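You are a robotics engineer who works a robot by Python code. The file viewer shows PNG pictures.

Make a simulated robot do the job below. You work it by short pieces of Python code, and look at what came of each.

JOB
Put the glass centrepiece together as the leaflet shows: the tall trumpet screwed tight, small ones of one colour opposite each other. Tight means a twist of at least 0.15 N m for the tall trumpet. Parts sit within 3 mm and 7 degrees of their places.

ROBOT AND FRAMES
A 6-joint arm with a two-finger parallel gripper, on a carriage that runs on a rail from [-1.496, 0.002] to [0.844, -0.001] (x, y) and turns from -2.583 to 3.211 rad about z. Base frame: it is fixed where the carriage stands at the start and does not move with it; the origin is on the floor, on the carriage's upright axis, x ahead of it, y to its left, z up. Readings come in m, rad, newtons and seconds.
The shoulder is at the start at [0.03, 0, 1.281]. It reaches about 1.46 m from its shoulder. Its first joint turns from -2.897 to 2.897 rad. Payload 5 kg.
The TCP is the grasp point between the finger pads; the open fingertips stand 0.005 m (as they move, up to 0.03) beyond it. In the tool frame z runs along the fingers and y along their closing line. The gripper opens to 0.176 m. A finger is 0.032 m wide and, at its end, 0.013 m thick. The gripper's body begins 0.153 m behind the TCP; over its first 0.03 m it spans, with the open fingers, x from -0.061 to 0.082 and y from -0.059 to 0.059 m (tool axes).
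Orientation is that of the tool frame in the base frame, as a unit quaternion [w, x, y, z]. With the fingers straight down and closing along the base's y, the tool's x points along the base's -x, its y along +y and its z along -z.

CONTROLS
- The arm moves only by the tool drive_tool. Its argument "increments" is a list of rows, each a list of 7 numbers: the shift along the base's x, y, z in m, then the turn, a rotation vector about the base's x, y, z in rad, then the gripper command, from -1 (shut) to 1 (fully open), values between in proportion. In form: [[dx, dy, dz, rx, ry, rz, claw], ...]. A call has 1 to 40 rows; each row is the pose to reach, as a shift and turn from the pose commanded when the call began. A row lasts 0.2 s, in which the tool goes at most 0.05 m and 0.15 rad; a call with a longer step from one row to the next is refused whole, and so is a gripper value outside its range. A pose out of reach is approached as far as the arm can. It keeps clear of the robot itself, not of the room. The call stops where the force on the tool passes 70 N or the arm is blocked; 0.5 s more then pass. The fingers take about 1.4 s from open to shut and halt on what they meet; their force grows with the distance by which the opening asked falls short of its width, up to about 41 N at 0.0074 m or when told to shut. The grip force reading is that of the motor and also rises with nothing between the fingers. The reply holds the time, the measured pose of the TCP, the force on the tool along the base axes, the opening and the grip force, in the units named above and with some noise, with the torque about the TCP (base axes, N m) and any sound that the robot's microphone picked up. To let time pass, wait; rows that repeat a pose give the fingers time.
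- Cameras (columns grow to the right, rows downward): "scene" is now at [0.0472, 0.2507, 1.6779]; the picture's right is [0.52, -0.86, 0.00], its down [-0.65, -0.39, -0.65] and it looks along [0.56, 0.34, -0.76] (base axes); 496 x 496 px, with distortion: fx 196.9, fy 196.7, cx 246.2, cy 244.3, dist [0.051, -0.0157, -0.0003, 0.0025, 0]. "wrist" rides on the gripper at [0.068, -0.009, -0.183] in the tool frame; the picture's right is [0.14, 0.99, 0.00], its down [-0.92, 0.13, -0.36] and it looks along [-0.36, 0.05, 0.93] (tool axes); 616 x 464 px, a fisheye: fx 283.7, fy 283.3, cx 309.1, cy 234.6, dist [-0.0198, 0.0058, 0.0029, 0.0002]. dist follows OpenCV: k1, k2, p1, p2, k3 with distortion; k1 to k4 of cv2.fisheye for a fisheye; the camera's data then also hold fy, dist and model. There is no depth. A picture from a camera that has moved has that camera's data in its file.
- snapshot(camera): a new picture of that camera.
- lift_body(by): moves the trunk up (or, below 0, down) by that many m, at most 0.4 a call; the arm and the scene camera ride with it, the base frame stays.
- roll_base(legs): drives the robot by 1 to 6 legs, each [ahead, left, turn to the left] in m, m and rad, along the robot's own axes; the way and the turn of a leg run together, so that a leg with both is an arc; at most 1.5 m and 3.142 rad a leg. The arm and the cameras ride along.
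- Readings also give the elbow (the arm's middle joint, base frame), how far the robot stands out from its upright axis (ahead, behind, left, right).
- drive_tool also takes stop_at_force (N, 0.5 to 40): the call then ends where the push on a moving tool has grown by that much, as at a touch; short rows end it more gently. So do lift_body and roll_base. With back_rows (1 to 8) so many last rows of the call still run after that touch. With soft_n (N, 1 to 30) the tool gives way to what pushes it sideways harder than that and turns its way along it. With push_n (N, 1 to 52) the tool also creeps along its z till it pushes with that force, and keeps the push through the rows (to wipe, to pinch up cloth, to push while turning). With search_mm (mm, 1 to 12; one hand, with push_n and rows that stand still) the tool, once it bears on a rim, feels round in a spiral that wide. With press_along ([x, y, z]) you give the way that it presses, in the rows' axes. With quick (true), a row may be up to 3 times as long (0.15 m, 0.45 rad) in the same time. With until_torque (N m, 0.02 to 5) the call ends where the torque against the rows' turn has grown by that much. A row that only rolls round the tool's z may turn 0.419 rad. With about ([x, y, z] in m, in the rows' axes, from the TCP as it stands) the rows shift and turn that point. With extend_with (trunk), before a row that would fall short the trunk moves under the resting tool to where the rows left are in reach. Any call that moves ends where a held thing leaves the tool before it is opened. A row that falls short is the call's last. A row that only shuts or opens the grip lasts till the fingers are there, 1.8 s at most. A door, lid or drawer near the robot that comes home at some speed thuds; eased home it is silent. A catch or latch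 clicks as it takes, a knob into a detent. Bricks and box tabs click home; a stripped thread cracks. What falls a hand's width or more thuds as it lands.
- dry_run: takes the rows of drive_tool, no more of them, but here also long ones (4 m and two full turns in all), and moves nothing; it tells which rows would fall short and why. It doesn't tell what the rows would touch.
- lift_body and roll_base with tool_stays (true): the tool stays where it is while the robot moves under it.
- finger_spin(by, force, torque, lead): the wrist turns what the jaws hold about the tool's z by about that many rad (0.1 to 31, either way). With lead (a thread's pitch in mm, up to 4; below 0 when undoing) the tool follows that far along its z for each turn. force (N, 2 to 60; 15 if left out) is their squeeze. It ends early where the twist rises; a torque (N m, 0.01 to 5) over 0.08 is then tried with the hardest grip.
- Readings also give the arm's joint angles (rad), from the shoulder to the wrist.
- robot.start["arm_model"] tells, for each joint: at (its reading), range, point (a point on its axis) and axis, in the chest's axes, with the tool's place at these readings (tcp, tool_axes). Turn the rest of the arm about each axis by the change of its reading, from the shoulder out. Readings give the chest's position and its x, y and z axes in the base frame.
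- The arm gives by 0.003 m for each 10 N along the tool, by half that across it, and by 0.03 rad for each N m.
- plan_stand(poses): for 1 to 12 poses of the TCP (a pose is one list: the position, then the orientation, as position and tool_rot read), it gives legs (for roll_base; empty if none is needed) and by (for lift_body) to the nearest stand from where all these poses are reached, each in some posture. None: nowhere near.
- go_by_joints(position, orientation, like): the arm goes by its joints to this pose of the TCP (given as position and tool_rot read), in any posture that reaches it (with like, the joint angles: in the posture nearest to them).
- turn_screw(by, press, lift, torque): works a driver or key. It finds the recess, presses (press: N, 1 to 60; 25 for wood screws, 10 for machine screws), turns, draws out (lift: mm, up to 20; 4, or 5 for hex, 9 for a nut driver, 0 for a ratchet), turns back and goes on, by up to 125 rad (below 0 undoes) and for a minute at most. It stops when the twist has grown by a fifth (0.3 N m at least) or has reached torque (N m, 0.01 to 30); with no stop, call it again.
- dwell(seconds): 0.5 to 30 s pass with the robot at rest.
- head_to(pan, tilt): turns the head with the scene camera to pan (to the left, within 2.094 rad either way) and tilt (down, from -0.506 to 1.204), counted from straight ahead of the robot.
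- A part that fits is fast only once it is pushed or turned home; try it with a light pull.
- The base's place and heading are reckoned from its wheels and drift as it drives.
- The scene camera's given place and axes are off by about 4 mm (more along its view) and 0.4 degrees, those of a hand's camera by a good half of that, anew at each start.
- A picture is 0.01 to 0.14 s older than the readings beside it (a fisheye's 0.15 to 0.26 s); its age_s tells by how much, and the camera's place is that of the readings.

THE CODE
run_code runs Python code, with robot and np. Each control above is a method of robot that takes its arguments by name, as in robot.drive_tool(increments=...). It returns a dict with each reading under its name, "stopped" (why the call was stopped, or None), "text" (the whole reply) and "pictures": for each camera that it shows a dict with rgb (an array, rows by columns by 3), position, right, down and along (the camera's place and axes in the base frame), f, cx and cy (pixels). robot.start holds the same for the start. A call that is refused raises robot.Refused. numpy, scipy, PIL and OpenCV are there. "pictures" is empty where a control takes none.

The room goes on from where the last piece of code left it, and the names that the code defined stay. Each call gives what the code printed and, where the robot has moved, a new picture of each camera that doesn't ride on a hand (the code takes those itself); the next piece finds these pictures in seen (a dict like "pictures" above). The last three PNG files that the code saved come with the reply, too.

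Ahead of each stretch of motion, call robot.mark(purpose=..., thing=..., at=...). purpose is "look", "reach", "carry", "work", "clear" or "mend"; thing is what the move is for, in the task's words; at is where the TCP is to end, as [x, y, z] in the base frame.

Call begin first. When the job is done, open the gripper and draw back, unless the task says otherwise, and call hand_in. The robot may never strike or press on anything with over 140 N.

Request:
begin()

```text
The code runs in /workdir/runs/start0.
time: 0.0
position: [0.6388, -0.2415, 1.1841]
tool_rot: [0.0, 0.001, 1.0, 0.0]
force: [-0.1, 0.1, 0.0]
wrist_torque: [0.0, 0.0, -0.04]
width: 0.1761
finger_force: 0.1
joint angles: [0.379, 0.442, 0.0, 2.004, 0.0, 0.696, -0.379]
elbow: [0.3268, -0.1159, 1.8488]
trunk travel left (down, up): [-0.248, 0.102]
robot x, y, heading: [0.0027, 0.0011, 0.002]
stands out: [1.074, 1.726, 0.399, 0.362]
chest position: [-0.0002, 0.0001, 1.2816]
chest axes: [[1.0, 0.0, 0.0], [0.0, 1.0, 0.0], [0.0, 0.0, 1.0]]
head pan, tilt: [0.545, 0.859]
at 0 s; pictures: scene
```

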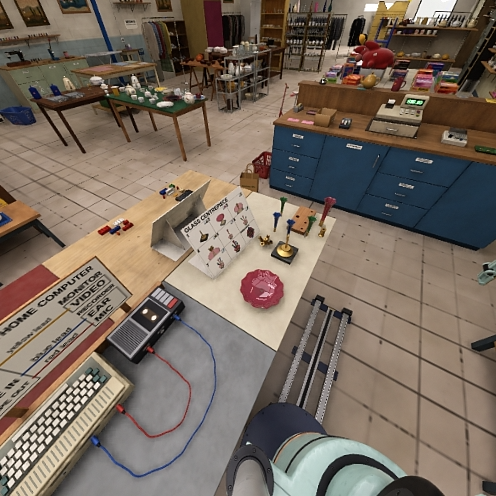

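```python
from PIL import Image
import cv2
s=robot.start
print({k:v for k,v in s.items() if k not in('pictures',)})
p=s['pictures']['scene']
print({k:v for k,v in p.items() if k!='rgb'})
im=Image.fromarray(p['rgb']).crop((150,160,360,340)).resize((1260,1080),Image.LANCZOS); im.save('a.png')
w=robot.snapshot(camera='wrist')
pw=w['pictures']['wrist']
print({k:v for k,v in pw.items() if k!='rgb'})
Image.fromarray(pw['rgb']).save('b.png')
```

```text
{'stopped': None, 'text': 'time: 0.0\nposition: [0.6388, -0.2415, 1.1841]\ntool_rot: [0.0, 0.001, 1.0, 0.0]\nforce: [-0.1, 0.1, 0.0]\nwrist_torque: [0.0, 0.0, -0.04]\nwidth: 0.1761\nfinger_force: 0.1\njoint angles: [0.379, 0.442, 0.0, 2.004, 0.0, 0.696, -0.379]\nelbow: [0.3268, -0.1159, 1.8488]\ntrunk travel left (down, up): [-0.248, 0.102]\nrobot x, y, heading: [0.0027, 0.0011, 0.002]\nstands out: [1.074, 1.726, 0.399, 0.362]\nchest position: [-0.0002, 0.0001, 1.2816]\nchest axes: [[1.0, 0.0, 0.0], [0.0, 1.0, 0.0], [0.0, 0.0, 1.0]]\nhead pan, tilt: [0.545, 0.859]', 'time': 0.0, 'position': [0.6388, -0.2415, 1.1841], 'tool_rot': [0.0, 0.001, 1.0, 0.0], 'force': [-0.1, 0.1, 0.0], 'wrist_torque': [0.0, 0.0, -0.04], 'width': 0.1761, 'finger_force': 0.1, 'joint angles': [0.379, 0.442, 0.0, 2.004, 0.0, 0.696, -0.379], 'elbow': [0.3268, -0.1159, 1.8488], 'trunk travel left (down, up)': [-0.248, 0.102], 'robot x, y, heading': [0.0027, 0.0011, 0.002], 'stands out': [1.074, 1.726, 0.399, 0.362], 'chest position': [-0.0002, 0.0001, 1.2816], 'chest axes': [[1.0, 0.0, 0.0], [0.0, 1.0, 0.0], [0.0, 0.0, 1.0]], 'head pan, tilt': [0.545, 0.859], 'arm_model': {'at': [0.37874, 0.44157, 0.0, 2.00311, -0.00017, 0.69691, -0.37856], 'range': [[-2.86234, 2.86234], [-1.46608, 2.05949], [0.0, 0.0], [0.03491, 2.56563], [-2.86234, 2.86234], [-2.00713, 2.00713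], [-3.00197, 3.00197]], 'point': [[0.03, 0.0, -0.178], [0.03, 0.0, 0.0], [0.1074, -0.0308, 0.1762], [0.3258, -0.1177, 0.568], [0.4476, -0.1662, 0.4815], [0.6384, -0.2421, 0.2362], [0.6383, -0.2421, 0.1662]], 'axis': [[0.0, 0.0, -1.0], [0.3697, 0.9291, 0.0], [0.0, 0.0, 0.0], [0.3697, 0.9291, 0.0], [0.5963, -0.2373, -0.7669], [0.3696, 0.9292, -0.0001], [-0.0001, -0.0001, -1.0]], 'slides': [False, False, False, False, False, False, False], 'tcp': [0.6383, -0.2421, -0.0968], 'tool_axes': [[-1.0, 0.0, 0.0001], [0.0, 1.0, -0.0001], [-0.0001, -0.0001, -1.0]]}}
{'position': array([0.0472, 0.2507, 1.6779]), 'right': array([ 0.518 , -0.8554,  0.    ]), 'down': array([-0.6472, -0.392 , -0.6538]), 'along': array([ 0.5593,  0.3387, -0.7566]), 'f': 196.9, 'cx': 246.2, 'cy': 244.3, 'fy': 196.7, 'dist': array([ 0.051 , -0.0157, -0.0003,  0.0025,  0.    ]), 'model': 'radial', 'age_s': 0.022}
{'position': array([ 0.5707, -0.2513,  1.3656]), 'right': array([-0.1396,  0.9902, -0.0015]), 'down': array([0.9234, 0.1307, 0.3609]), 'along': array([ 0.3576,  0.049 , -0.9326]), 'f': 283.7, 'cx': 309.1, 'cy': 234.6, 'fy': 283.3, 'dist': array([-0.0198,  0.0058,  0.0029,  0.0002]), 'model': 'fisheye', 'age_s': 0.207}
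at 0 s; pictures: a.png, b.png
```

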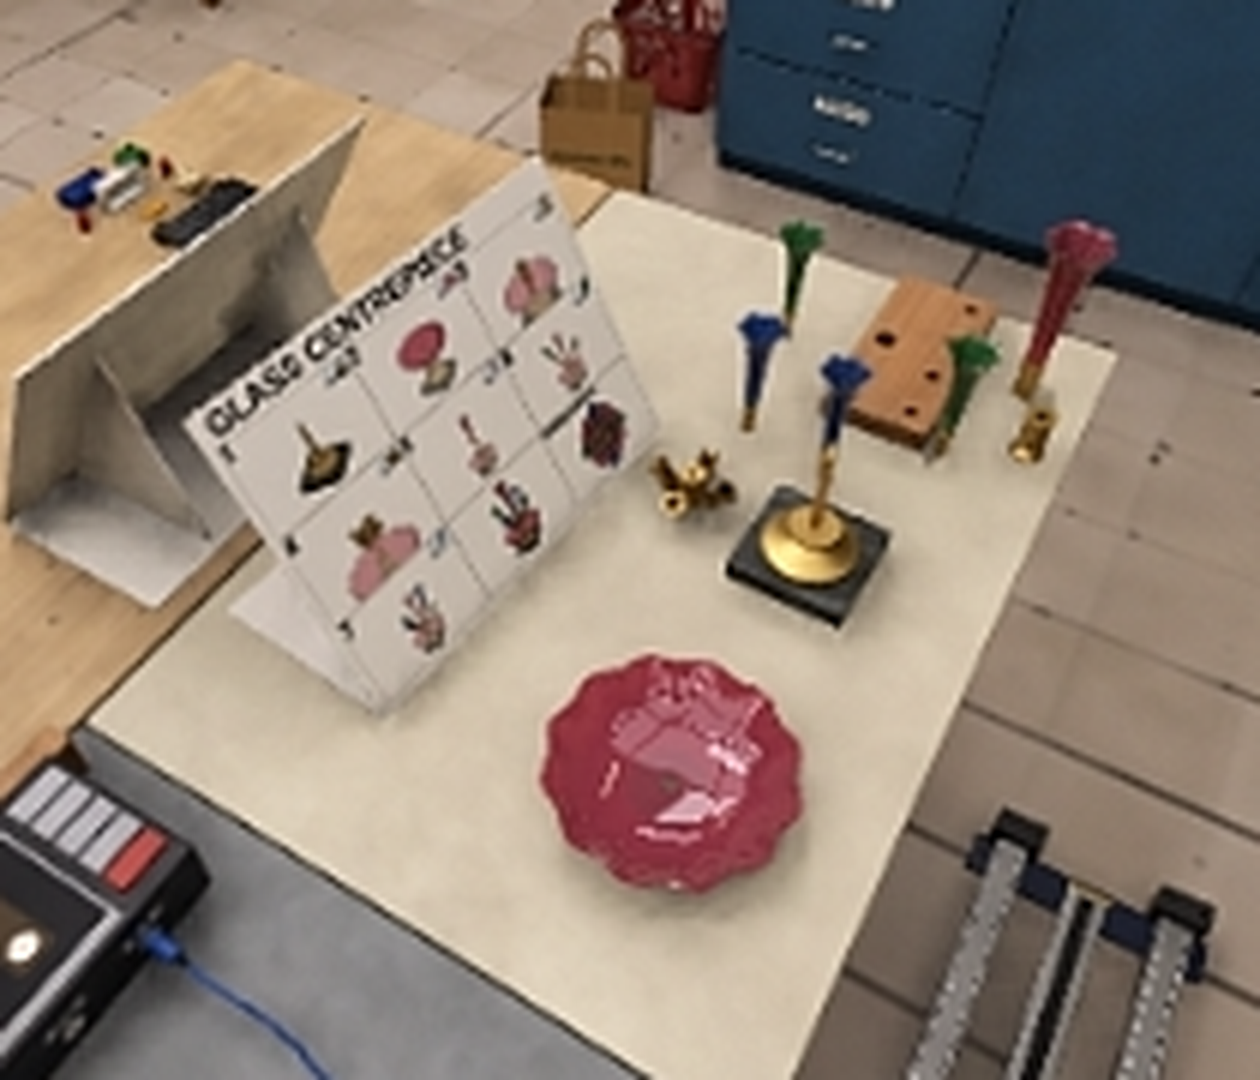

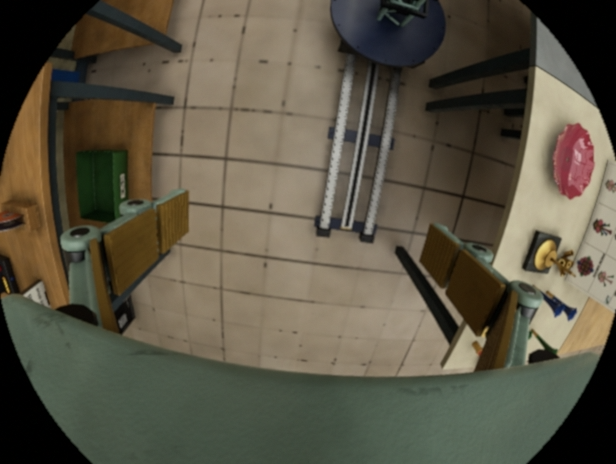

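```python
from scipy.spatial.transform import Rotation as Rot
def KD(p):
    return np.array([[p['f'],0,p['cx']],[0,p['fy'],p['cy']],[0,0,1.]]), np.array(p['dist'],float)
def Rc(p):
    R=np.array([p['right'],p['down'],p['along']],float).T
    u,_,vt=np.linalg.svd(R); return u@vt
def ray(p,uv):
    K,D=KD(p); a=np.array(uv,float).reshape(-1,1,2)
    if p['model']=='fisheye':
        x=(a[:,0,0]-K[0,2])/K[0,0]; y=(a[:,0,1]-K[1,2])/K[1,1]
        td=np.hypot(x,y); t=td.copy()
        for _ in range(20):
            t=t-(t*(1+D[0]*t**2+D[1]*t**4+D[2]*t**6+D[3]*t**8)-td)/(1+3*D[0]*t**2+5*D[1]*t**4+7*D[2]*t**6+9*D[3]*t**8)
        s=np.sin(t)/np.maximum(td,1e-9)
        v=np.c_[x*s,y*s,np.cos(t)]
    else:
        n=cv2.undistortPointsIter(a,K,D,None,None,(3,100,1e-9)).reshape(-1,2); v=np.c_[n,np.ones(len(n))]
    v=v@Rc(p).T; v/=np.linalg.norm(v,axis=1)[:,None]
    return v[0] if np.ndim(uv)==1 else v
def proj(p,X):
    K,D=KD(p); X0=np.array(X,float); c=(X0.reshape(-1,3)-p['position'])@Rc(p)
    if p['model']=='fisheye':
        r=np.hypot(c[:,0],c[:,1]); t=np.arctan2(r,c[:,2]); td=t*(1+D[0]*t**2+D[1]*t**4+D[2]*t**6+D[3]*t**8)
        s=td/np.maximum(r,1e-12); o=np.c_[K[0,0]*c[:,0]*s+K[0,2],K[1,1]*c[:,1]*s+K[1,2]]
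    else:
        x=c[:,0]/c[:,2]; y=c[:,1]/c[:,2]; r2=x*x+y*y; k=1+D[0]*r2+D[1]*r2**2+D[4]*r2**3
        xd=x*k+2*D[2]*x*y+D[3]*(r2+2*x*x); yd=y*k+D[2]*(r2+2*y*y)+2*D[3]*x*y
        o=np.c_[K[0,0]*xd+K[0,2],K[1,1]*yd+K[1,2]]
    return o[0] if X0.ndim==1 else o
def onz(p,uv,z):
    v=ray(p,uv); o=np.array(p['position'])
    return o+v*((z-o[2])/v[...,2])[...,None] if v.ndim>1 else o+v*(z-o[2])/v[2]
def tri(obs):
    A=np.zeros((3,3));b=np.zeros(3);L=[]
    for p,uv in obs:
        v=ray(p,uv);M=np.eye(3)-np.outer(v,v);A+=M;b+=M@p['position'];L.append((M,p['position']))
    X=np.linalg.solve(A,b); return X,[round(float(np.linalg.norm(M@(X-o))),4) for M,o in L]
def crop(p,box,name,k=None):
    x0,y0,x1,y1=box
    k=k or max(1,int(1200/max(x1-x0,y1-y0)))
    im=Image.fromarray(p['rgb']).crop(box).resize(((x1-x0)*k,(y1-y0)*k),Image.BICUBIC)
    from PIL import ImageDraw
    d=ImageDraw.Draw(im); st=10 if k>=5 else (20 if k>=3 else 50)
    for x in range((x0//st+1)*st,x1,st):
        X=(x-x0+.5)*k; d.line([X,0,X,8],fill=(255,255,0)); d.text((X+2,8),str(x),fill=(255,255,0),stroke_width=1,stroke_fill=(0,0,0))
    for y in range((y0//st+1)*st,y1,st):
        Y=(y-y0+.5)*k; d.line([0,Y,8,Y],fill=(255,255,0)); d.text((10,Y-5),str(y),fill=(255,255,0),stroke_width=1,stroke_fill=(0,0,0))
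    im.save(name); return k
np.set_printoptions(precision=4,suppress=True)
S0=p; W0=pw
print(tri([(S0,(150+672/6,160+772/6)),(W0,(574,160))]))
print(tri([(S0,(150+838/6,160+625/6)),(W0,(535,231))]))
print(tri([(S0,(276,351)),(W0,(536,66))]))
crop(W0,(440,100,616,380),'b.png')
```

```text
(array([0.4656, 0.4188, 0.8529]), [0.003, 0.003])
(array([0.6828, 0.3676, 0.8219]), [0.0024, 0.0024])
(array([0.2734, 0.2534, 0.8204]), [0.0016, 0.0016])
at 0 s; pictures: b.png
```

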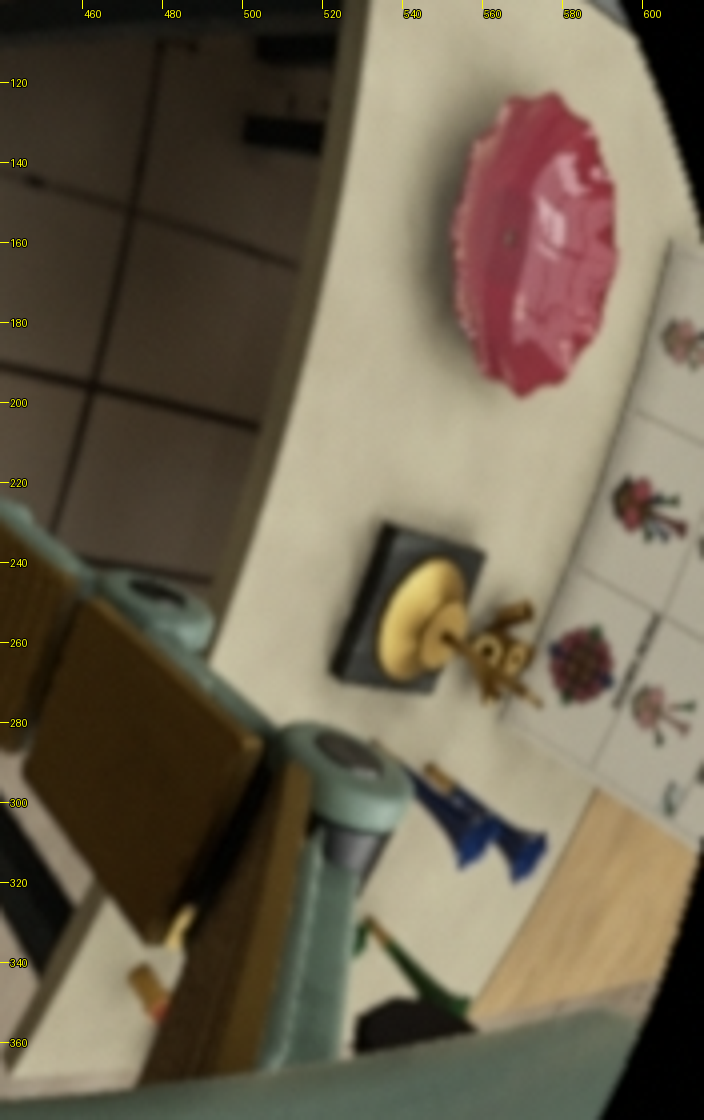

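```python
def sc(x,y): return (150+x/6-.5,160+y/6-.5)
def wc(x,y): return (440+x/4-.5,100+y/4-.5)
print('blue1 foot',tri([(S0,sc(748,428)),(W0,wc(430,768))]))
print('blue1 bell',tri([(S0,sc(762,325)),(W0,wc(530,856))]))
print('blue2 bell',tri([(S0,sc(846,370)),(W0,wc(480,840))]))
print('green1 foot',tri([(S0,sc(787,335)),(W0,wc(368,920))]))
print('red foot',tri([(S0,sc(1024,395)),(W0,wc(140,970))]))
for n,uv in dict(lf_l=(380,715),lf_r=(662,440),hub=(695,490),sleeve=(1030,440),rack=(920,370),red=(1024,395),g2=(940,455),corner=(1115,352),c2=(615,190)).items():
    print(n,onz(S0,sc(*uv),0.82))
crop(S0,(250,185,345,275),'a.png')
```

```text
blue1 foot (array([0.8621, 0.5448, 0.8236]), [0.002, 0.002])
blue1 bell (array([0.863 , 0.547 , 0.9543]), [0.0004, 0.0004])
blue2 bell (array([0.845 , 0.4559, 0.9562]), [0.0006, 0.0006])
green1 foot (array([1.0134, 0.5713, 0.823 ]), [0.0019, 0.0019])
red foot (array([1.0546, 0.3227, 0.8203]), [0.0014, 0.0014])
lf_l [0.4007 0.6597 0.82  ]
lf_r [0.8027 0.6117 0.82  ]
hub [0.7598 0.5518 0.82  ]
sleeve [0.9923 0.2971 0.82  ]
rack [1.0345 0.4275 0.82  ]
red [1.0529 0.3224 0.82  ]
g2 [0.9266 0.366  0.82  ]
corner [1.1667 0.2611 0.82  ]
c2 [1.153 0.87  0.82 ]
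at 0 s; pictures: a.png
```

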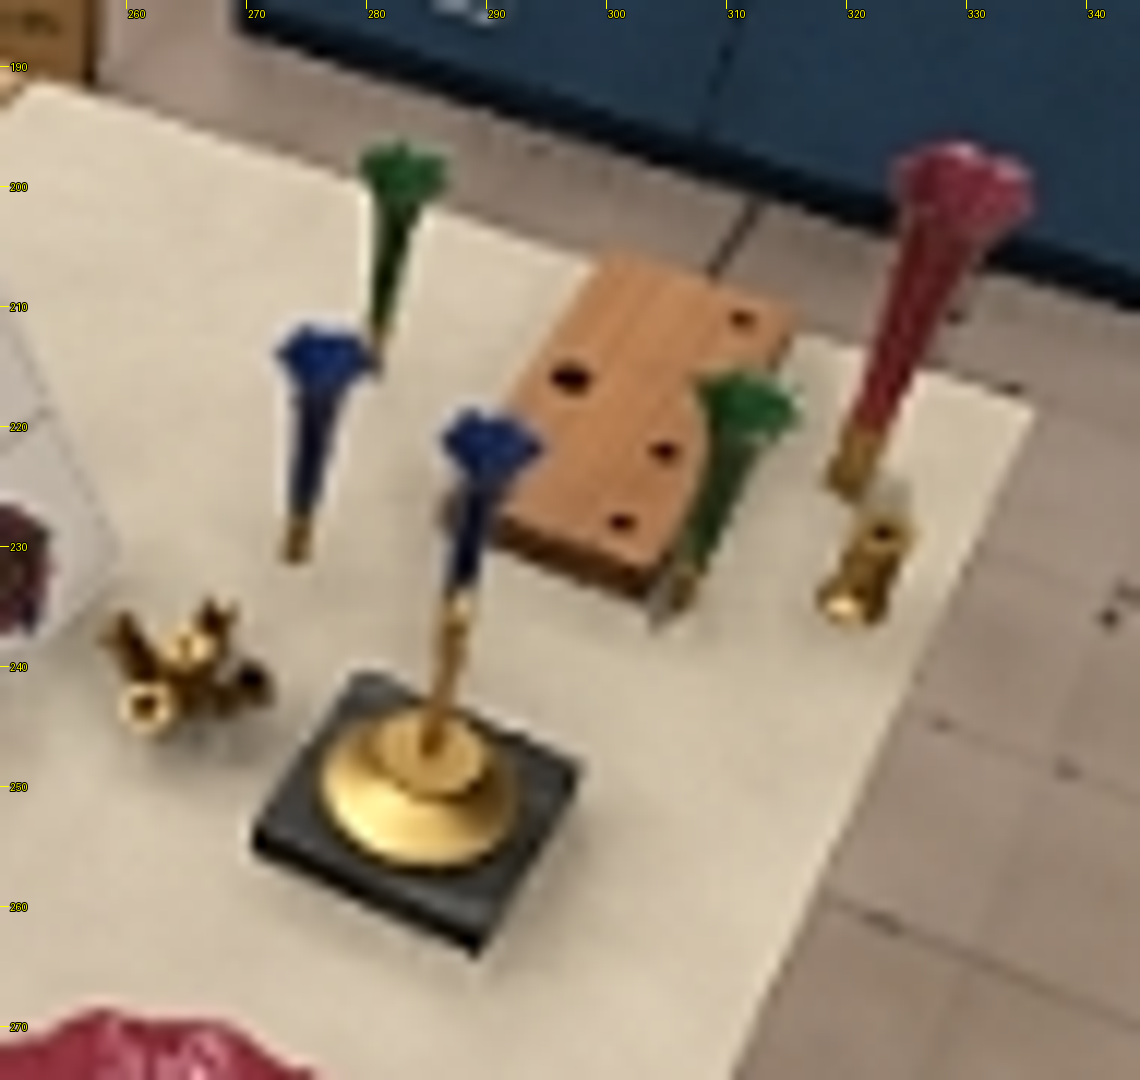

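```python
from scipy.optimize import least_squares
from scipy.spatial.transform import Slerp
bl=onz(S0,sc(380,715),0.822); br=onz(S0,sc(662,440),0.822)
e=(br-bl)/np.linalg.norm(br-bl); n=np.array([-e[1],e[0],0])
f=lambda q: np.r_[proj(S0,bl+n*q[0]+[0,0,q[1]])-sc(183,423),proj(S0,br+n*q[0]+[0,0,q[1]])-sc(538,158)]
r=least_squares(f,[.1,.2]); print(bl,br,r.x,r.fun)
for uv in [(541,775),(803,790),(655,654),(690,893)]: print(onz(S0,sc(*uv),0.865))
def q2R(q): return Rot.from_quat([q[1],q[2],q[3],q[0]])
def R2q(R): q=R.as_quat(); return [float(q[3]),float(q[0]),float(q[1]),float(q[2])]
DOWN=Rot.from_matrix(np.diag([-1.,1,-1]))
def Rz(d): return Rot.from_euler('z',d,degrees=True)
def Rx(d): return Rot.from_euler('x',d,degrees=True)
def Ry(d): return Rot.from_euler('y',d,degrees=True)
class C: pass
C.p=np.array([0.6383,-0.2421,1.1845]); C.R=DOWN; C.w=0.176
def claw(w): return float(np.clip(w/0.088-1,-1,1))
def path(wps,v=0.04,om=0.12,blend=True):
    # wps: list of (p,R,w); returns list of absolute (p,R,w) with rounded corners and eased ends
    P=[C.p];Rs=[C.R];W=[C.w]
    for p_,R_,w_ in wps:
        P.append(np.array(p_,float) if p_ is not None else P[-1]);Rs.append(R_ if R_ is not None else Rs[-1]);W.append(w_ if w_ is not None else W[-1])
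    T=[0]
    for i in range(1,len(P)):
        T.append(T[-1]+max(np.linalg.norm(P[i]-P[i-1])/v,(Rs[i]*Rs[i-1].inv()).magnitude()/om,abs(W[i]-W[i-1])/0.025,1e-3))
    T=np.array(T);P=np.array(P);sl=Slerp(T,Rot.concatenate(Rs))
    n=int(np.ceil(T[-1]))+2
    sp=np.minimum(1,np.minimum(np.arange(1,n+1),np.arange(n,0,-1))/3.0)
    while sp.sum()<T[-1]:
        n+=1; sp=np.minimum(1,np.minimum(np.arange(1,n+1),np.arange(n,0,-1))/3.0)
    ts=np.minimum(np.cumsum(sp)/sp.sum()*T[-1],T[-1])
    out=[]
    for t in ts:
        h=min(1.0,t,T[-1]-t) if blend else 0
        tt=np.clip(t+np.linspace(-h,h,9),0,T[-1])
        pp=np.array([np.interp(tt,T,P[:,k]).mean() for k in range(3)])
        out.append((pp,sl(tt).mean(),float(np.interp(t,T,W))))
    return out
def rows(ab): return [[*map(float,p_-C.p),*map(float,(R_*C.R.inv()).as_rotvec()),claw(w_)] for p_,R_,w_ in ab]
def show(r):
    print('t',r['time'],'stop',r['stopped'],'p',r['position'],'q',r['tool_rot'],'F',r['force'],'T',r['wrist_torque'],'w',r['width'],'ff',r['finger_force'],'J',r['joint angles'],'chest',r['chest position'])
    known=('time','position','tool_rot','force:','wrist_torque','width','finger_force','joint angles','elbow','trunk travel','robot x','stands out','chest','head pan')
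    for l in r['text'].split('\n'):
        if not l.startswith(known): print('   >',l)
def run(ab,**kw):
    while ab:
        ch,ab=ab[:40],ab[40:]
        r=robot.drive_tool(increments=rows(ch),**kw); C.last=r
        if r['stopped'] or 'push_n' in kw or 'soft_n' in kw:
            C.p=np.array(r['position']);C.R=q2R(r['tool_rot']);C.w=ch[-1][2]; break
        C.p,C.R,C.w=ch[-1]
    show(r); return r
def go(wps,v=0.04,om=0.12,**kw): return run(path(wps,v,om),**kw)
def dry(wps):
    ab=path(wps); ab=ab[::-1][::int(np.ceil(len(ab)/40))][::-1]
    print(robot.dry_run(increments=rows(ab))['text'])
def snap(name=None,cam='wrist'):
    p_=robot.snapshot(camera=cam)['pictures'][cam]
    if name: Image.fromarray(p_['rgb']).resize((p_['rgb'].shape[1]*2,p_['rgb'].shape[0]*2),Image.BICUBIC).save(name)
    return p_
Rl=Rz(0)*Rx(50)*DOWN
dry([((0.62,0.55,1.10),Rl,0.176),((0.466,0.28,0.95),Rl,0.06),((0.466,0.335,0.86),Rl,0.06)])
```

```text
[0.3999 0.6588 0.822 ] [0.801  0.6108 0.822 ] [0.1505 0.2563] [-0.0465 -1.1063  0.3148  1.124 ]
[0.4037 0.5016 0.865 ]
[0.4957 0.327  0.865 ]
[0.5449 0.4804 0.865 ]
[0.3809 0.3624 0.865 ]
every row is in reach
at 0 s; pictures: scene
```

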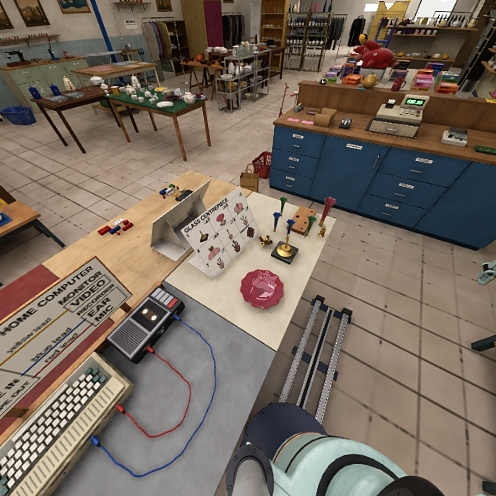

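```python
robot.mark(purpose='look',thing='leaflet',at=[0.60,0.625,1.03])
r=go([((0.60,0.40,1.15),Rl,0.176),((0.60,0.625,1.03),Rl,0.176)],v=0.045)
W1=snap('b.png'); S1=snap(cam='scene')
```

```text
t 4.9 stop None p [0.6003, 0.6274, 1.026] q [-0.002, -0.002, 0.907, 0.421] F [-0.3, 0.1, -0.4] T [-0.02, 0.03, 0.02] w 0.1761 ff 0.0 J [-0.576, 0.836, 0.0, 2.032, 1.902, 0.749, -1.225] chest [-0.0002, 0.0002, 1.2817]
   > joints allow a turn about the tool's z of: [4.189, -1.745]
at 5 s; pictures: scene, b.png
```

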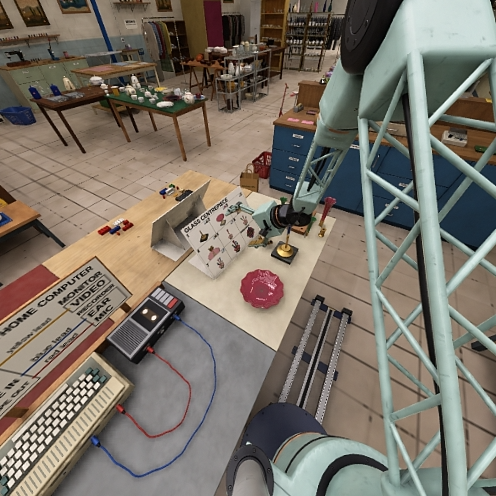

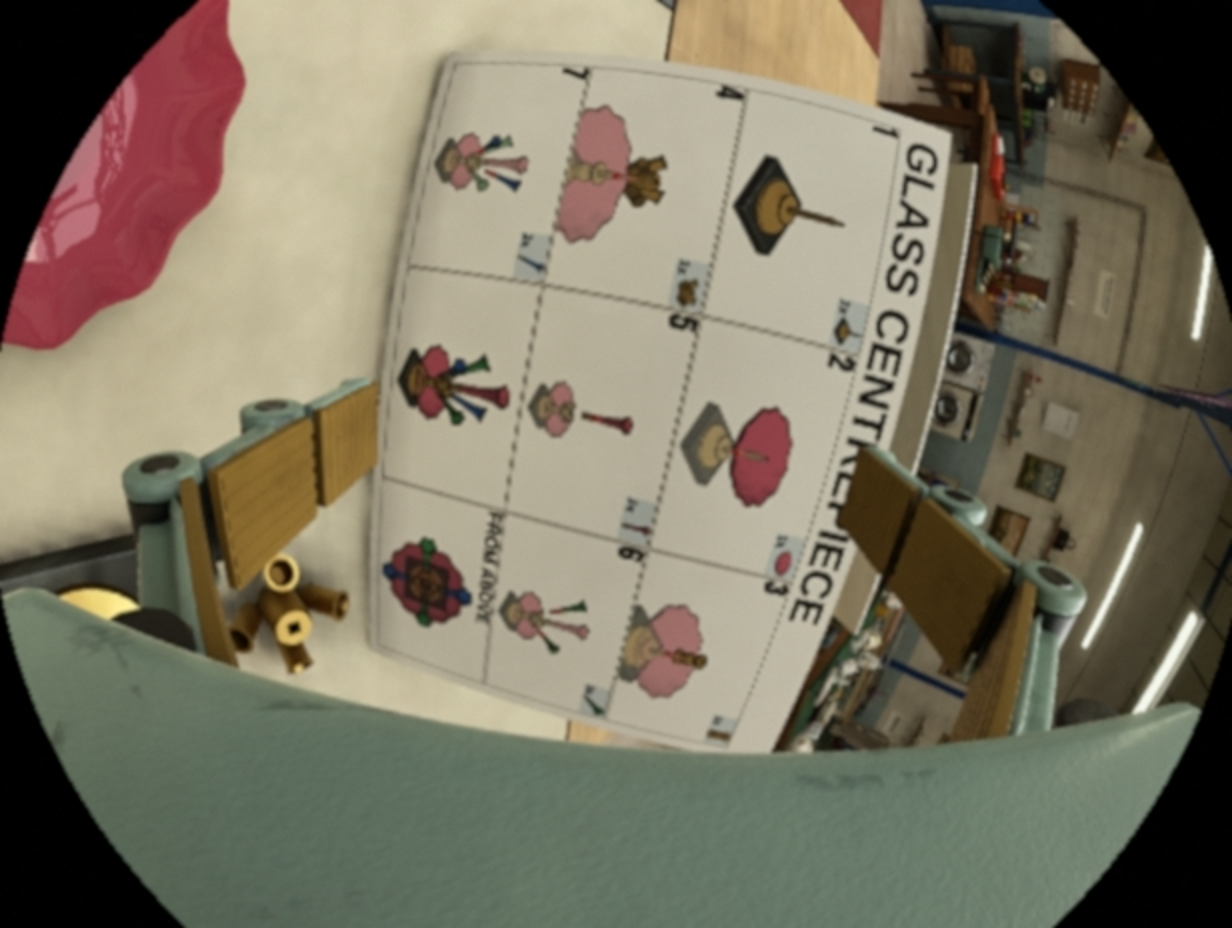

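```python
def snapn(n=6,name=None,cam='wrist'):
    ps=[robot.snapshot(camera=cam)['pictures'][cam] for _ in range(n)]
    o=dict(ps[-1]); o['rgb']=np.mean([q['rgb'] for q in ps],0).round().astype(np.uint8)
    for k in('position','right','down','along'): o[k]=np.mean([q[k] for q in ps],0)
    o['sd']=np.std([q['position'] for q in ps],0)
    if name: Image.fromarray(o['rgb']).resize((o['rgb'].shape[1]*2,o['rgb'].shape[0]*2),Image.BICUBIC).save(name)
    return o
W1=snapn(); print(W1['position'],W1['sd'])
rr=robot.snapshot(camera='wrist'); print(rr['text'])
def plane(p,o,ex,ey,w,h,res):
    u,v=np.meshgrid(np.arange(int(round(w/res)))*res,np.arange(int(round(h/res)))*res)
    X=np.array(o)+u[...,None]*np.array(ex)+v[...,None]*np.array(ey)
    m=proj(p,X.reshape(-1,3)).reshape(*u.shape,2).astype(np.float32)
    return cv2.remap(p['rgb'],m[...,0],m[...,1],cv2.INTER_CUBIC)
up=n*0.1505+[0,0,0.2563]; L=np.linalg.norm(up); up/=L
im=plane(W1,bl+up*(L+.01)-e*.01,e,-up,0.43,0.33,0.0003)
g=cv2.GaussianBlur(im,(0,0),5); Image.fromarray(cv2.addWeighted(im,2,g,-1,0)).save('a.png')
crop(W1,(100,265,190,350),'b.png')
```

```text
[0.534  0.4801 1.1386] [0. 0. 0.]
taken
at 5 s; pictures: a.png, b.png
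```

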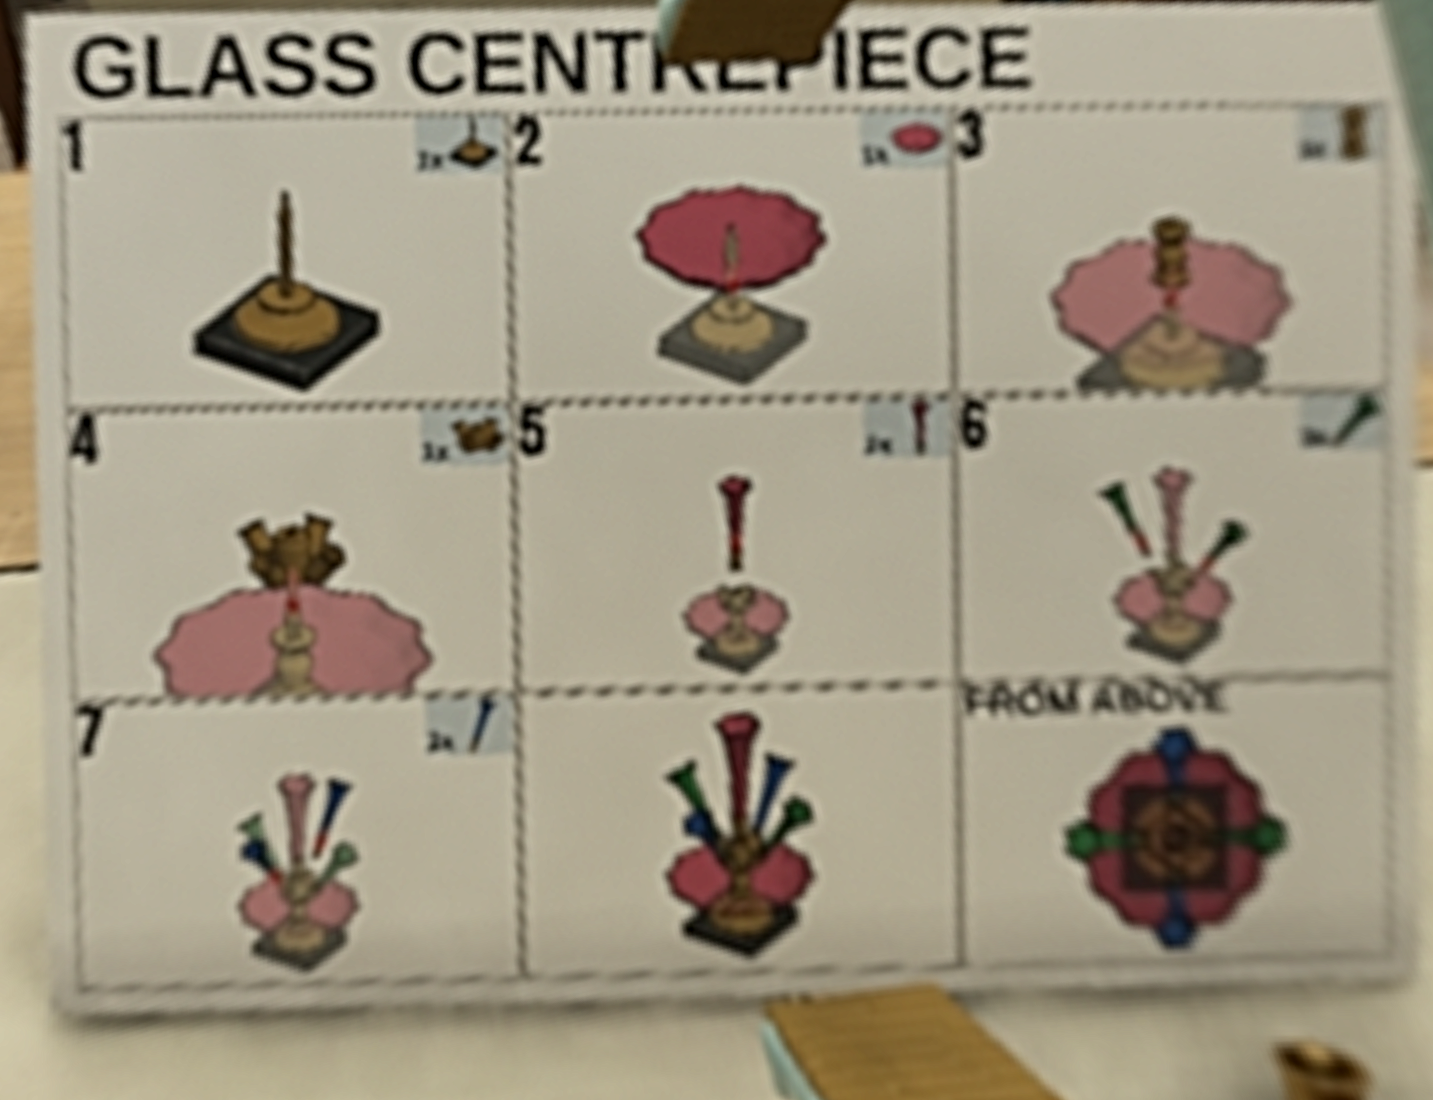

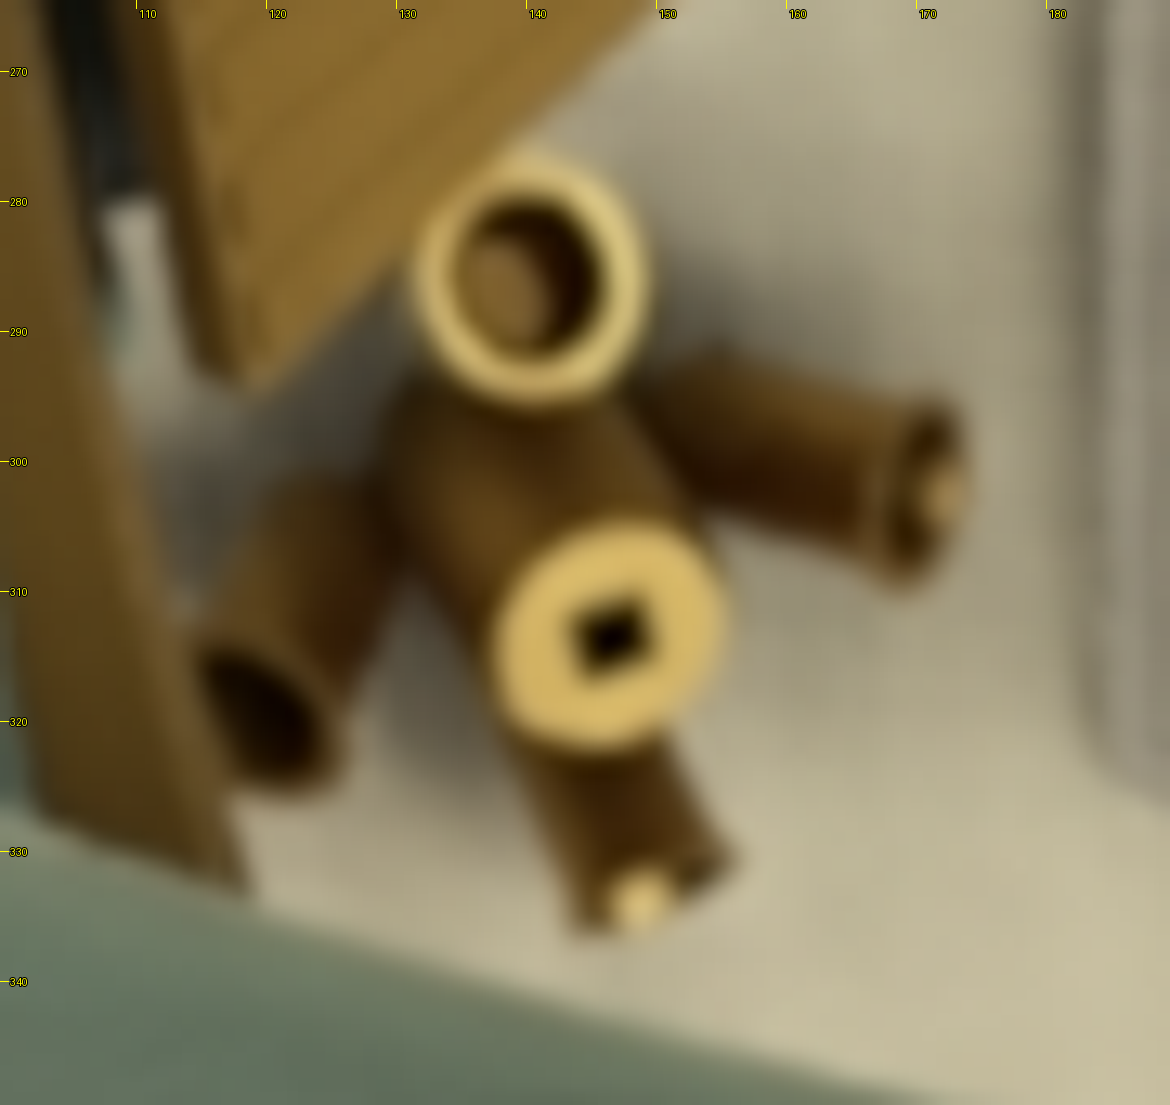

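```python
print(rr.keys())
robot.mark(purpose='reach',thing='dish',at=[0.50,0.42,1.0])
r=go([((0.50,0.42,1.0),Rl,0.176)],v=0.045)
W2=snapn(name='b.png'); print(W2['position'])
crop(W2,(120,80,340,300),'a.png')
```

```text
dict_keys(['stopped', 'text', 'taken', 'pictures'])
t 7.0 stop None p [0.5014, 0.4197, 0.9975] q [0.001, -0.002, 0.906, 0.423] F [0.2, 0.5, -0.6] T [0.0, -0.02, 0.0] w 0.1761 ff 0.1 J [-0.335, 0.834, 0.0, 2.429, 1.998, 0.92, -1.719] chest [-0.0003, 0.0003, 1.2816]
   > joints allow a turn about the tool's z of: [4.712, -1.222]
[0.4331 0.2732 1.1078]
at 7 s; pictures: scene, b.png, a.png
```

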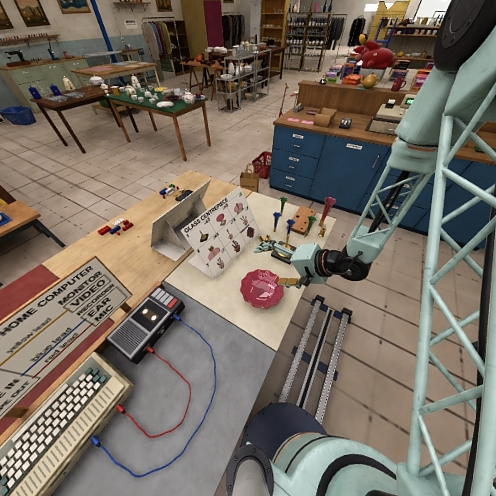

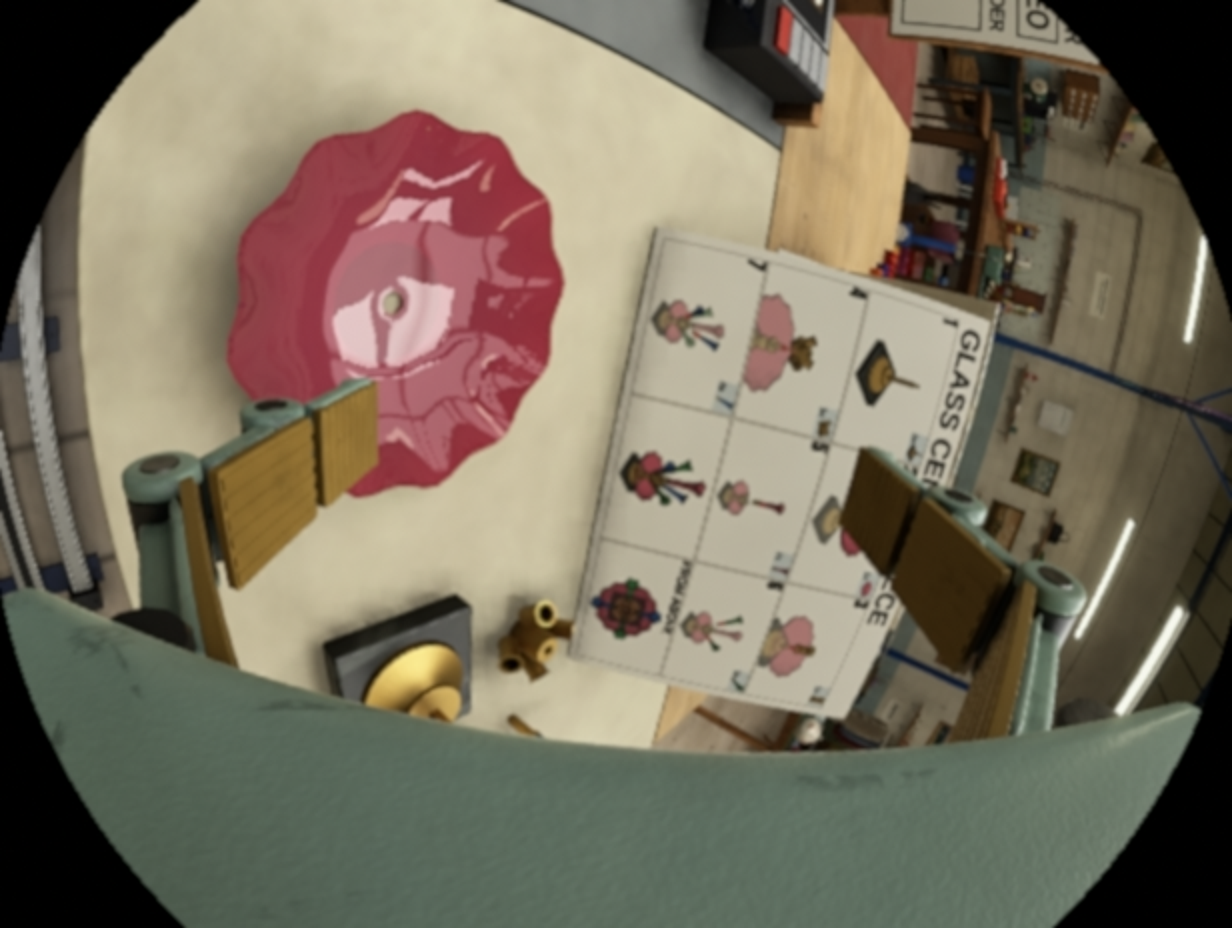

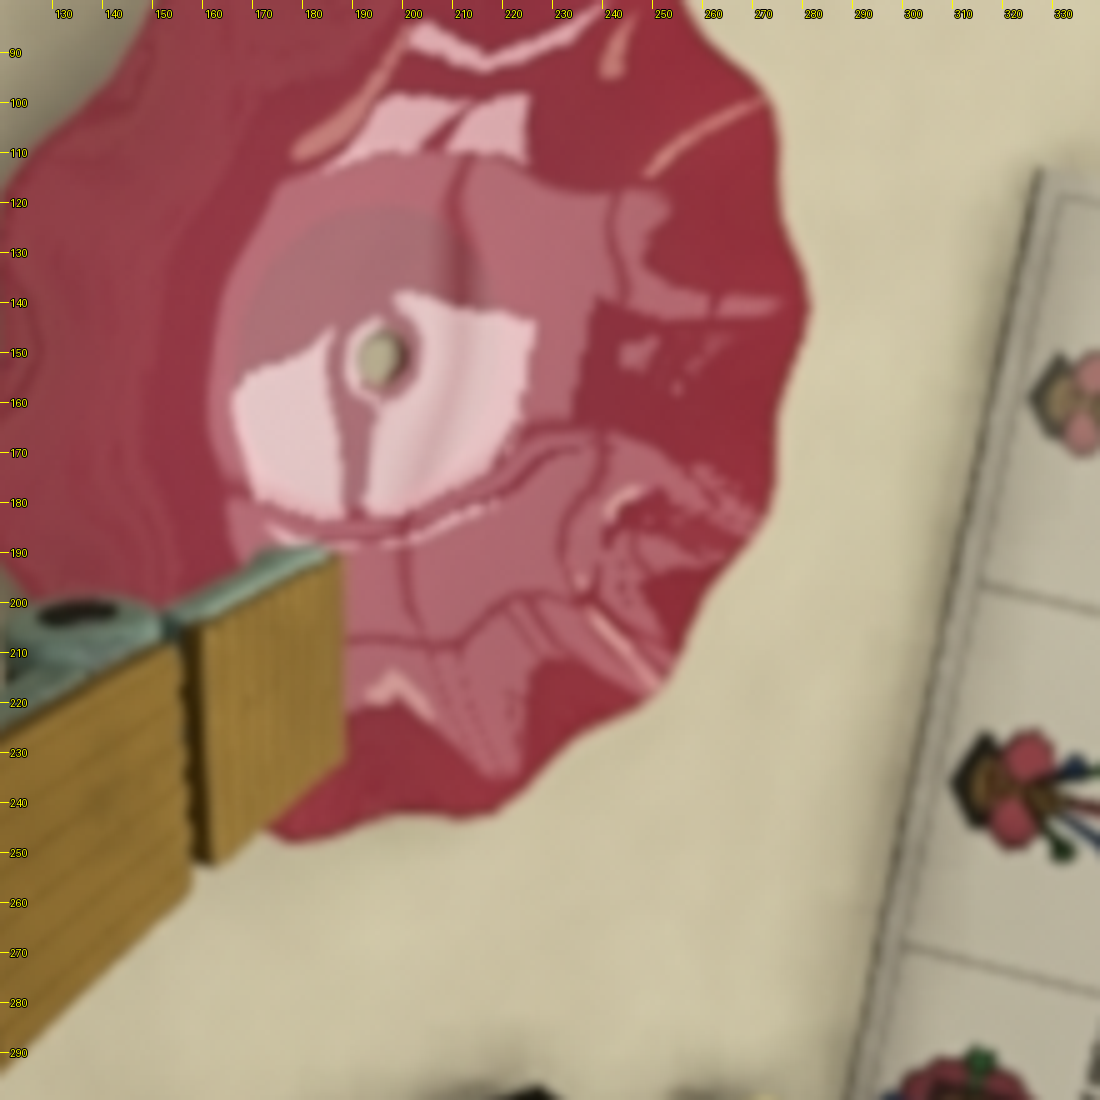

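```python
from scipy.spatial import cKDTree
def redscore(p):
    a=p['rgb'].astype(float); return (a[...,0]-a[...,1])-0.6*np.maximum(a[...,1]-a[...,2],0)*1.5
def contour(score,th,seed,k=4):
    s=cv2.resize(score.astype(np.float32),None,fx=k,fy=k,interpolation=cv2.INTER_CUBIC)
    cs,_=cv2.findContours((s>th).astype(np.uint8),cv2.RETR_EXTERNAL,cv2.CHAIN_APPROX_NONE)
    c=max(cs,key=lambda c:cv2.pointPolygonTest(c,(seed[0]*k,seed[1]*k),True))
    return (c[:,0,:]+.5)/k-.5
c2=contour(redscore(W2),38,(140,140)); c1=contour(redscore(W1),38,(90,60)); c0=contour(redscore(W0),30,(562,160)); cs=contour(redscore(S0),38,(248,290))
c2=c2[~((c2[:,1]>186)&(c2[:,0]>122)&(c2[:,0]<193))]
c1=c1[(np.hypot(c1[:,0]-309,c1[:,1]-234)<300)&(c1[:,1]>3)]
def rim(q,th):
    cx,cy,z0,r0,a,b,t0=q; c=np.cos(12*(th-t0))
    return np.c_[cx+(r0+a*c)*np.cos(th),cy+(r0+a*c)*np.sin(th),z0+b*c]
th=np.linspace(0,2*np.pi,3000)
def res(q):
    X=rim(q,th); return np.concatenate([w_*cKDTree(proj(p_,X)).query(c_[::4])[0] for p_,c_,w_ in((W2,c2,1),(W1,c1,1),(W0,c0,.7),(S0,cs,.3))])
best=min((least_squares(res,[.462,.42,.868,.098,.003,.002,t0],loss='soft_l1',x_scale=[.01]*6+[.1]) for t0 in np.arange(0,.52,.1)),key=lambda r:r.cost)
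print(best.x,np.degrees(best.x[6])%30,np.sqrt(np.mean(best.fun**2))); dq=best.x
for z in(.82,.825,.83,.835): print(onz(W2,(196.3,151.5),z), np.linalg.norm(onz(W2,(196,145),z)-onz(W2,(196,158),z)))
print(tri([(W2,(196.5,151.3)),(W0,wc(511,238))]))
print('hub top',tri([(W1,(146.5,313.5)),(W2,(273.5,325))]))
print('plinth corner',tri([(W0,wc(485,553)),(W2,(234.5,303))]))
crop(W2,(150,285,300,380),'a.png'); crop(W0,(510,110,616,300),'b.png')
```

```text
[ 0.4687  0.4292  0.8474  0.1021 -0.0032  0.0001  0.4193] 24.02289133117562 0.47782534961349504
[0.4686 0.4273 0.82  ] 0.014934538218988387
[0.468  0.4246 0.825 ] 0.01467507786077112
[0.4674 0.4219 0.83  ] 0.014415617502553784
[0.4668 0.4192 0.835 ] 0.014156157144336452
(array([0.4683, 0.4255, 0.8243]), [0.0005, 0.0005])
hub top (array([0.7576, 0.557 , 0.849 ]), [0.0007, 0.0007])
plinth corner (array([0.6825, 0.4805, 0.8381]), [0.0006, 0.0006])
at 7 s; pictures: a.png, b.png
```

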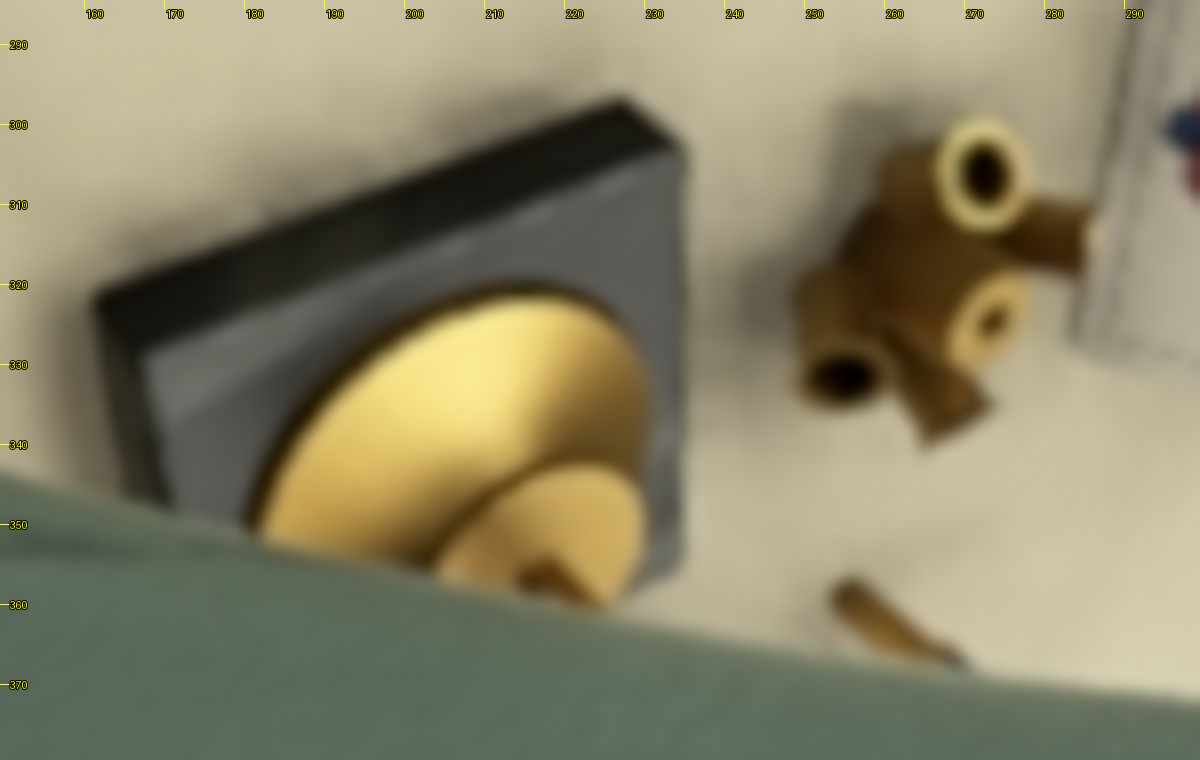

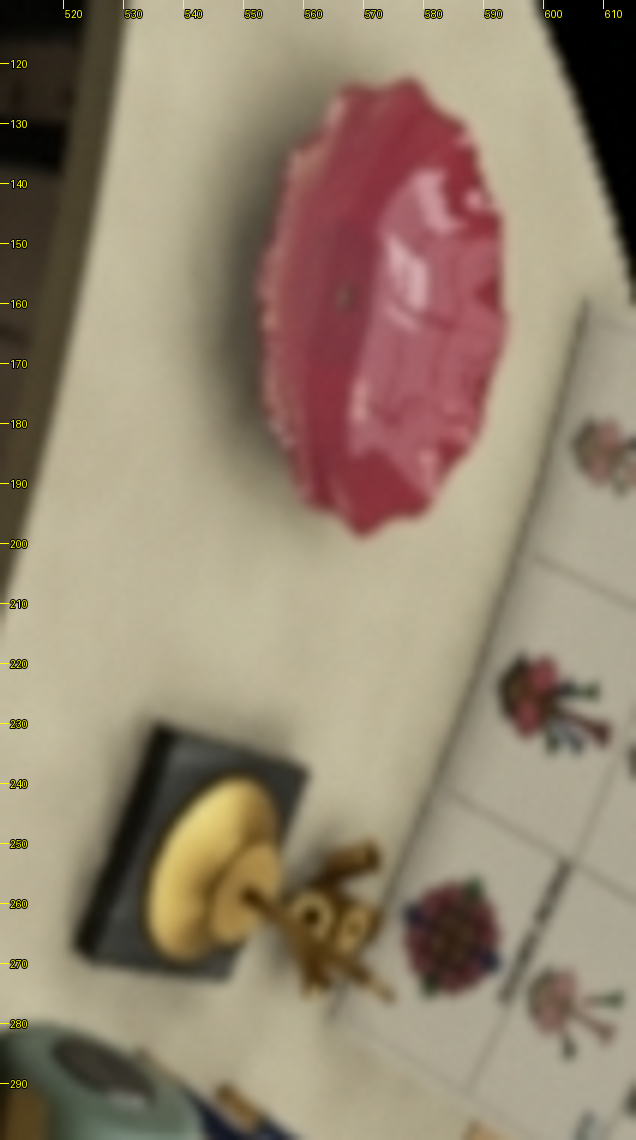

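```python
def plinth(q,sx,sy,top):
    cx,cy,zt,h,a,yaw=q[:6]; return np.array([cx,cy,zt+h*top])+Rz(yaw).apply([sx*a,sy*a,0])
PO=[(W2,(161,322),(-1,-1,0),1),(W2,(167.5,328.5),(-1,-1,1),1),(W2,(227.5,296.3),(-1,1,0),1),(W2,(235,302.5),(-1,1,1),1),(W2,(235,356),(1,1,1),1),
(W0,(535.5,229.7),(-1,-1,0),1),(W0,(561,238.3),(-1,1,1),1),(W0,(547.3,273),(1,1,1),1),(W0,(521.3,267),(1,-1,0),1),(W0,(524.5,270),(1,-1,1),1),
(S0,(289.3,264.3),(-1,-1,0),.3),(S0,(270.5,253.2),(-1,1,1),.3),(S0,(279.7,240.3),(1,1,1),.3),(S0,(298.1,248.5),(1,-1,1),.3)]
r=least_squares(lambda q:np.concatenate([w_*(proj(p_,plinth(q,*s_))-uv) for p_,uv,s_,w_ in PO]),[.73,.42,.815,.02,.055,0]); print(r.x,r.fun.round(1)); pq=r.x
def onaxis(p,uv,xy):
    v=ray(p,uv);o=p['position'];t=np.dot(np.array(xy[:2])-o[:2],v[:2])/np.dot(v[:2],v[:2]);return o+t*v
print('rod top',onaxis(W0,(574.7,276),pq),onaxis(S0,(287.5,234.7),pq),'rod foot',onaxis(W2,(217,356.5),pq),onaxis(W0,(550.7,258.7),pq))
# camera in tool frame
CT=dict(W0); CT['position']=np.array([0.068,-0.009,-0.183])
for k in('right','down','along'): CT[k]=DOWN.inv().apply(W0[k])
print({k:CT[k] for k in('right','down','along')})
def ony(uv,y): v=ray(CT,uv);return CT['position']+v*(y-CT['position'][1])/v[1]
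def onx(uv,x): v=ray(CT,uv);return CT['position']+v*(x-CT['position'][0])/v[0]
for uv in[(188,190.5),(188,232),(162,253),(160,205)]: print(ony(uv,-.088))
for uv in[(431,224),(419.5,262),(441,287),(460,245)]: print(ony(uv,.088))
for uv in[(155,209),(105,236),(135,202),(80,232),(62,240)]: print(onx(uv,.016))
crop(W2,(40,170,200,340),'a.png');crop(seen['scene'],(240,220,380,310),'b.png')
```

```text
[ 0.737   0.4242  0.8201  0.0181  0.0561 -0.9015] [ 0.4 -0.4 -0.2  0.9  0.6  0.6  0.3  0.2  0.  -0.6 -0.6 -0.7 -0.1 -0.9
 -0.5 -0.2 -0.6 -0.3 -0.1 -0.3 -0.  -0.  -0.  -0.  -0.  -0.1  0.  -0.1]
rod top [0.738  0.424  0.9723] [0.7363 0.4272 0.9633] rod foot [0.7369 0.4244 0.8676] [0.7381 0.424  0.8716]
{'right': array([0.1396, 0.9902, 0.0015]), 'down': array([-0.9234,  0.1307, -0.3609]), 'along': array([-0.3576,  0.049 ,  0.9326])}
[ 0.0189 -0.088  -0.0004]
[-0.0125 -0.088  -0.0003]
[-0.01   -0.088  -0.0429]
[ 0.02   -0.088  -0.0423]
[0.0182 0.088  0.001 ]
[-0.0133  0.088   0.0015]
[-0.0111  0.088  -0.0395]
[ 0.0207  0.088  -0.044 ]
[ 0.016  -0.0936 -0.0387]
[ 0.016  -0.0975 -0.0838]
[ 0.016  -0.1144 -0.0303]
[ 0.016  -0.1146 -0.0847]
[ 0.016  -0.1172 -0.0961]
at 7 s; pictures: a.png, b.png
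```

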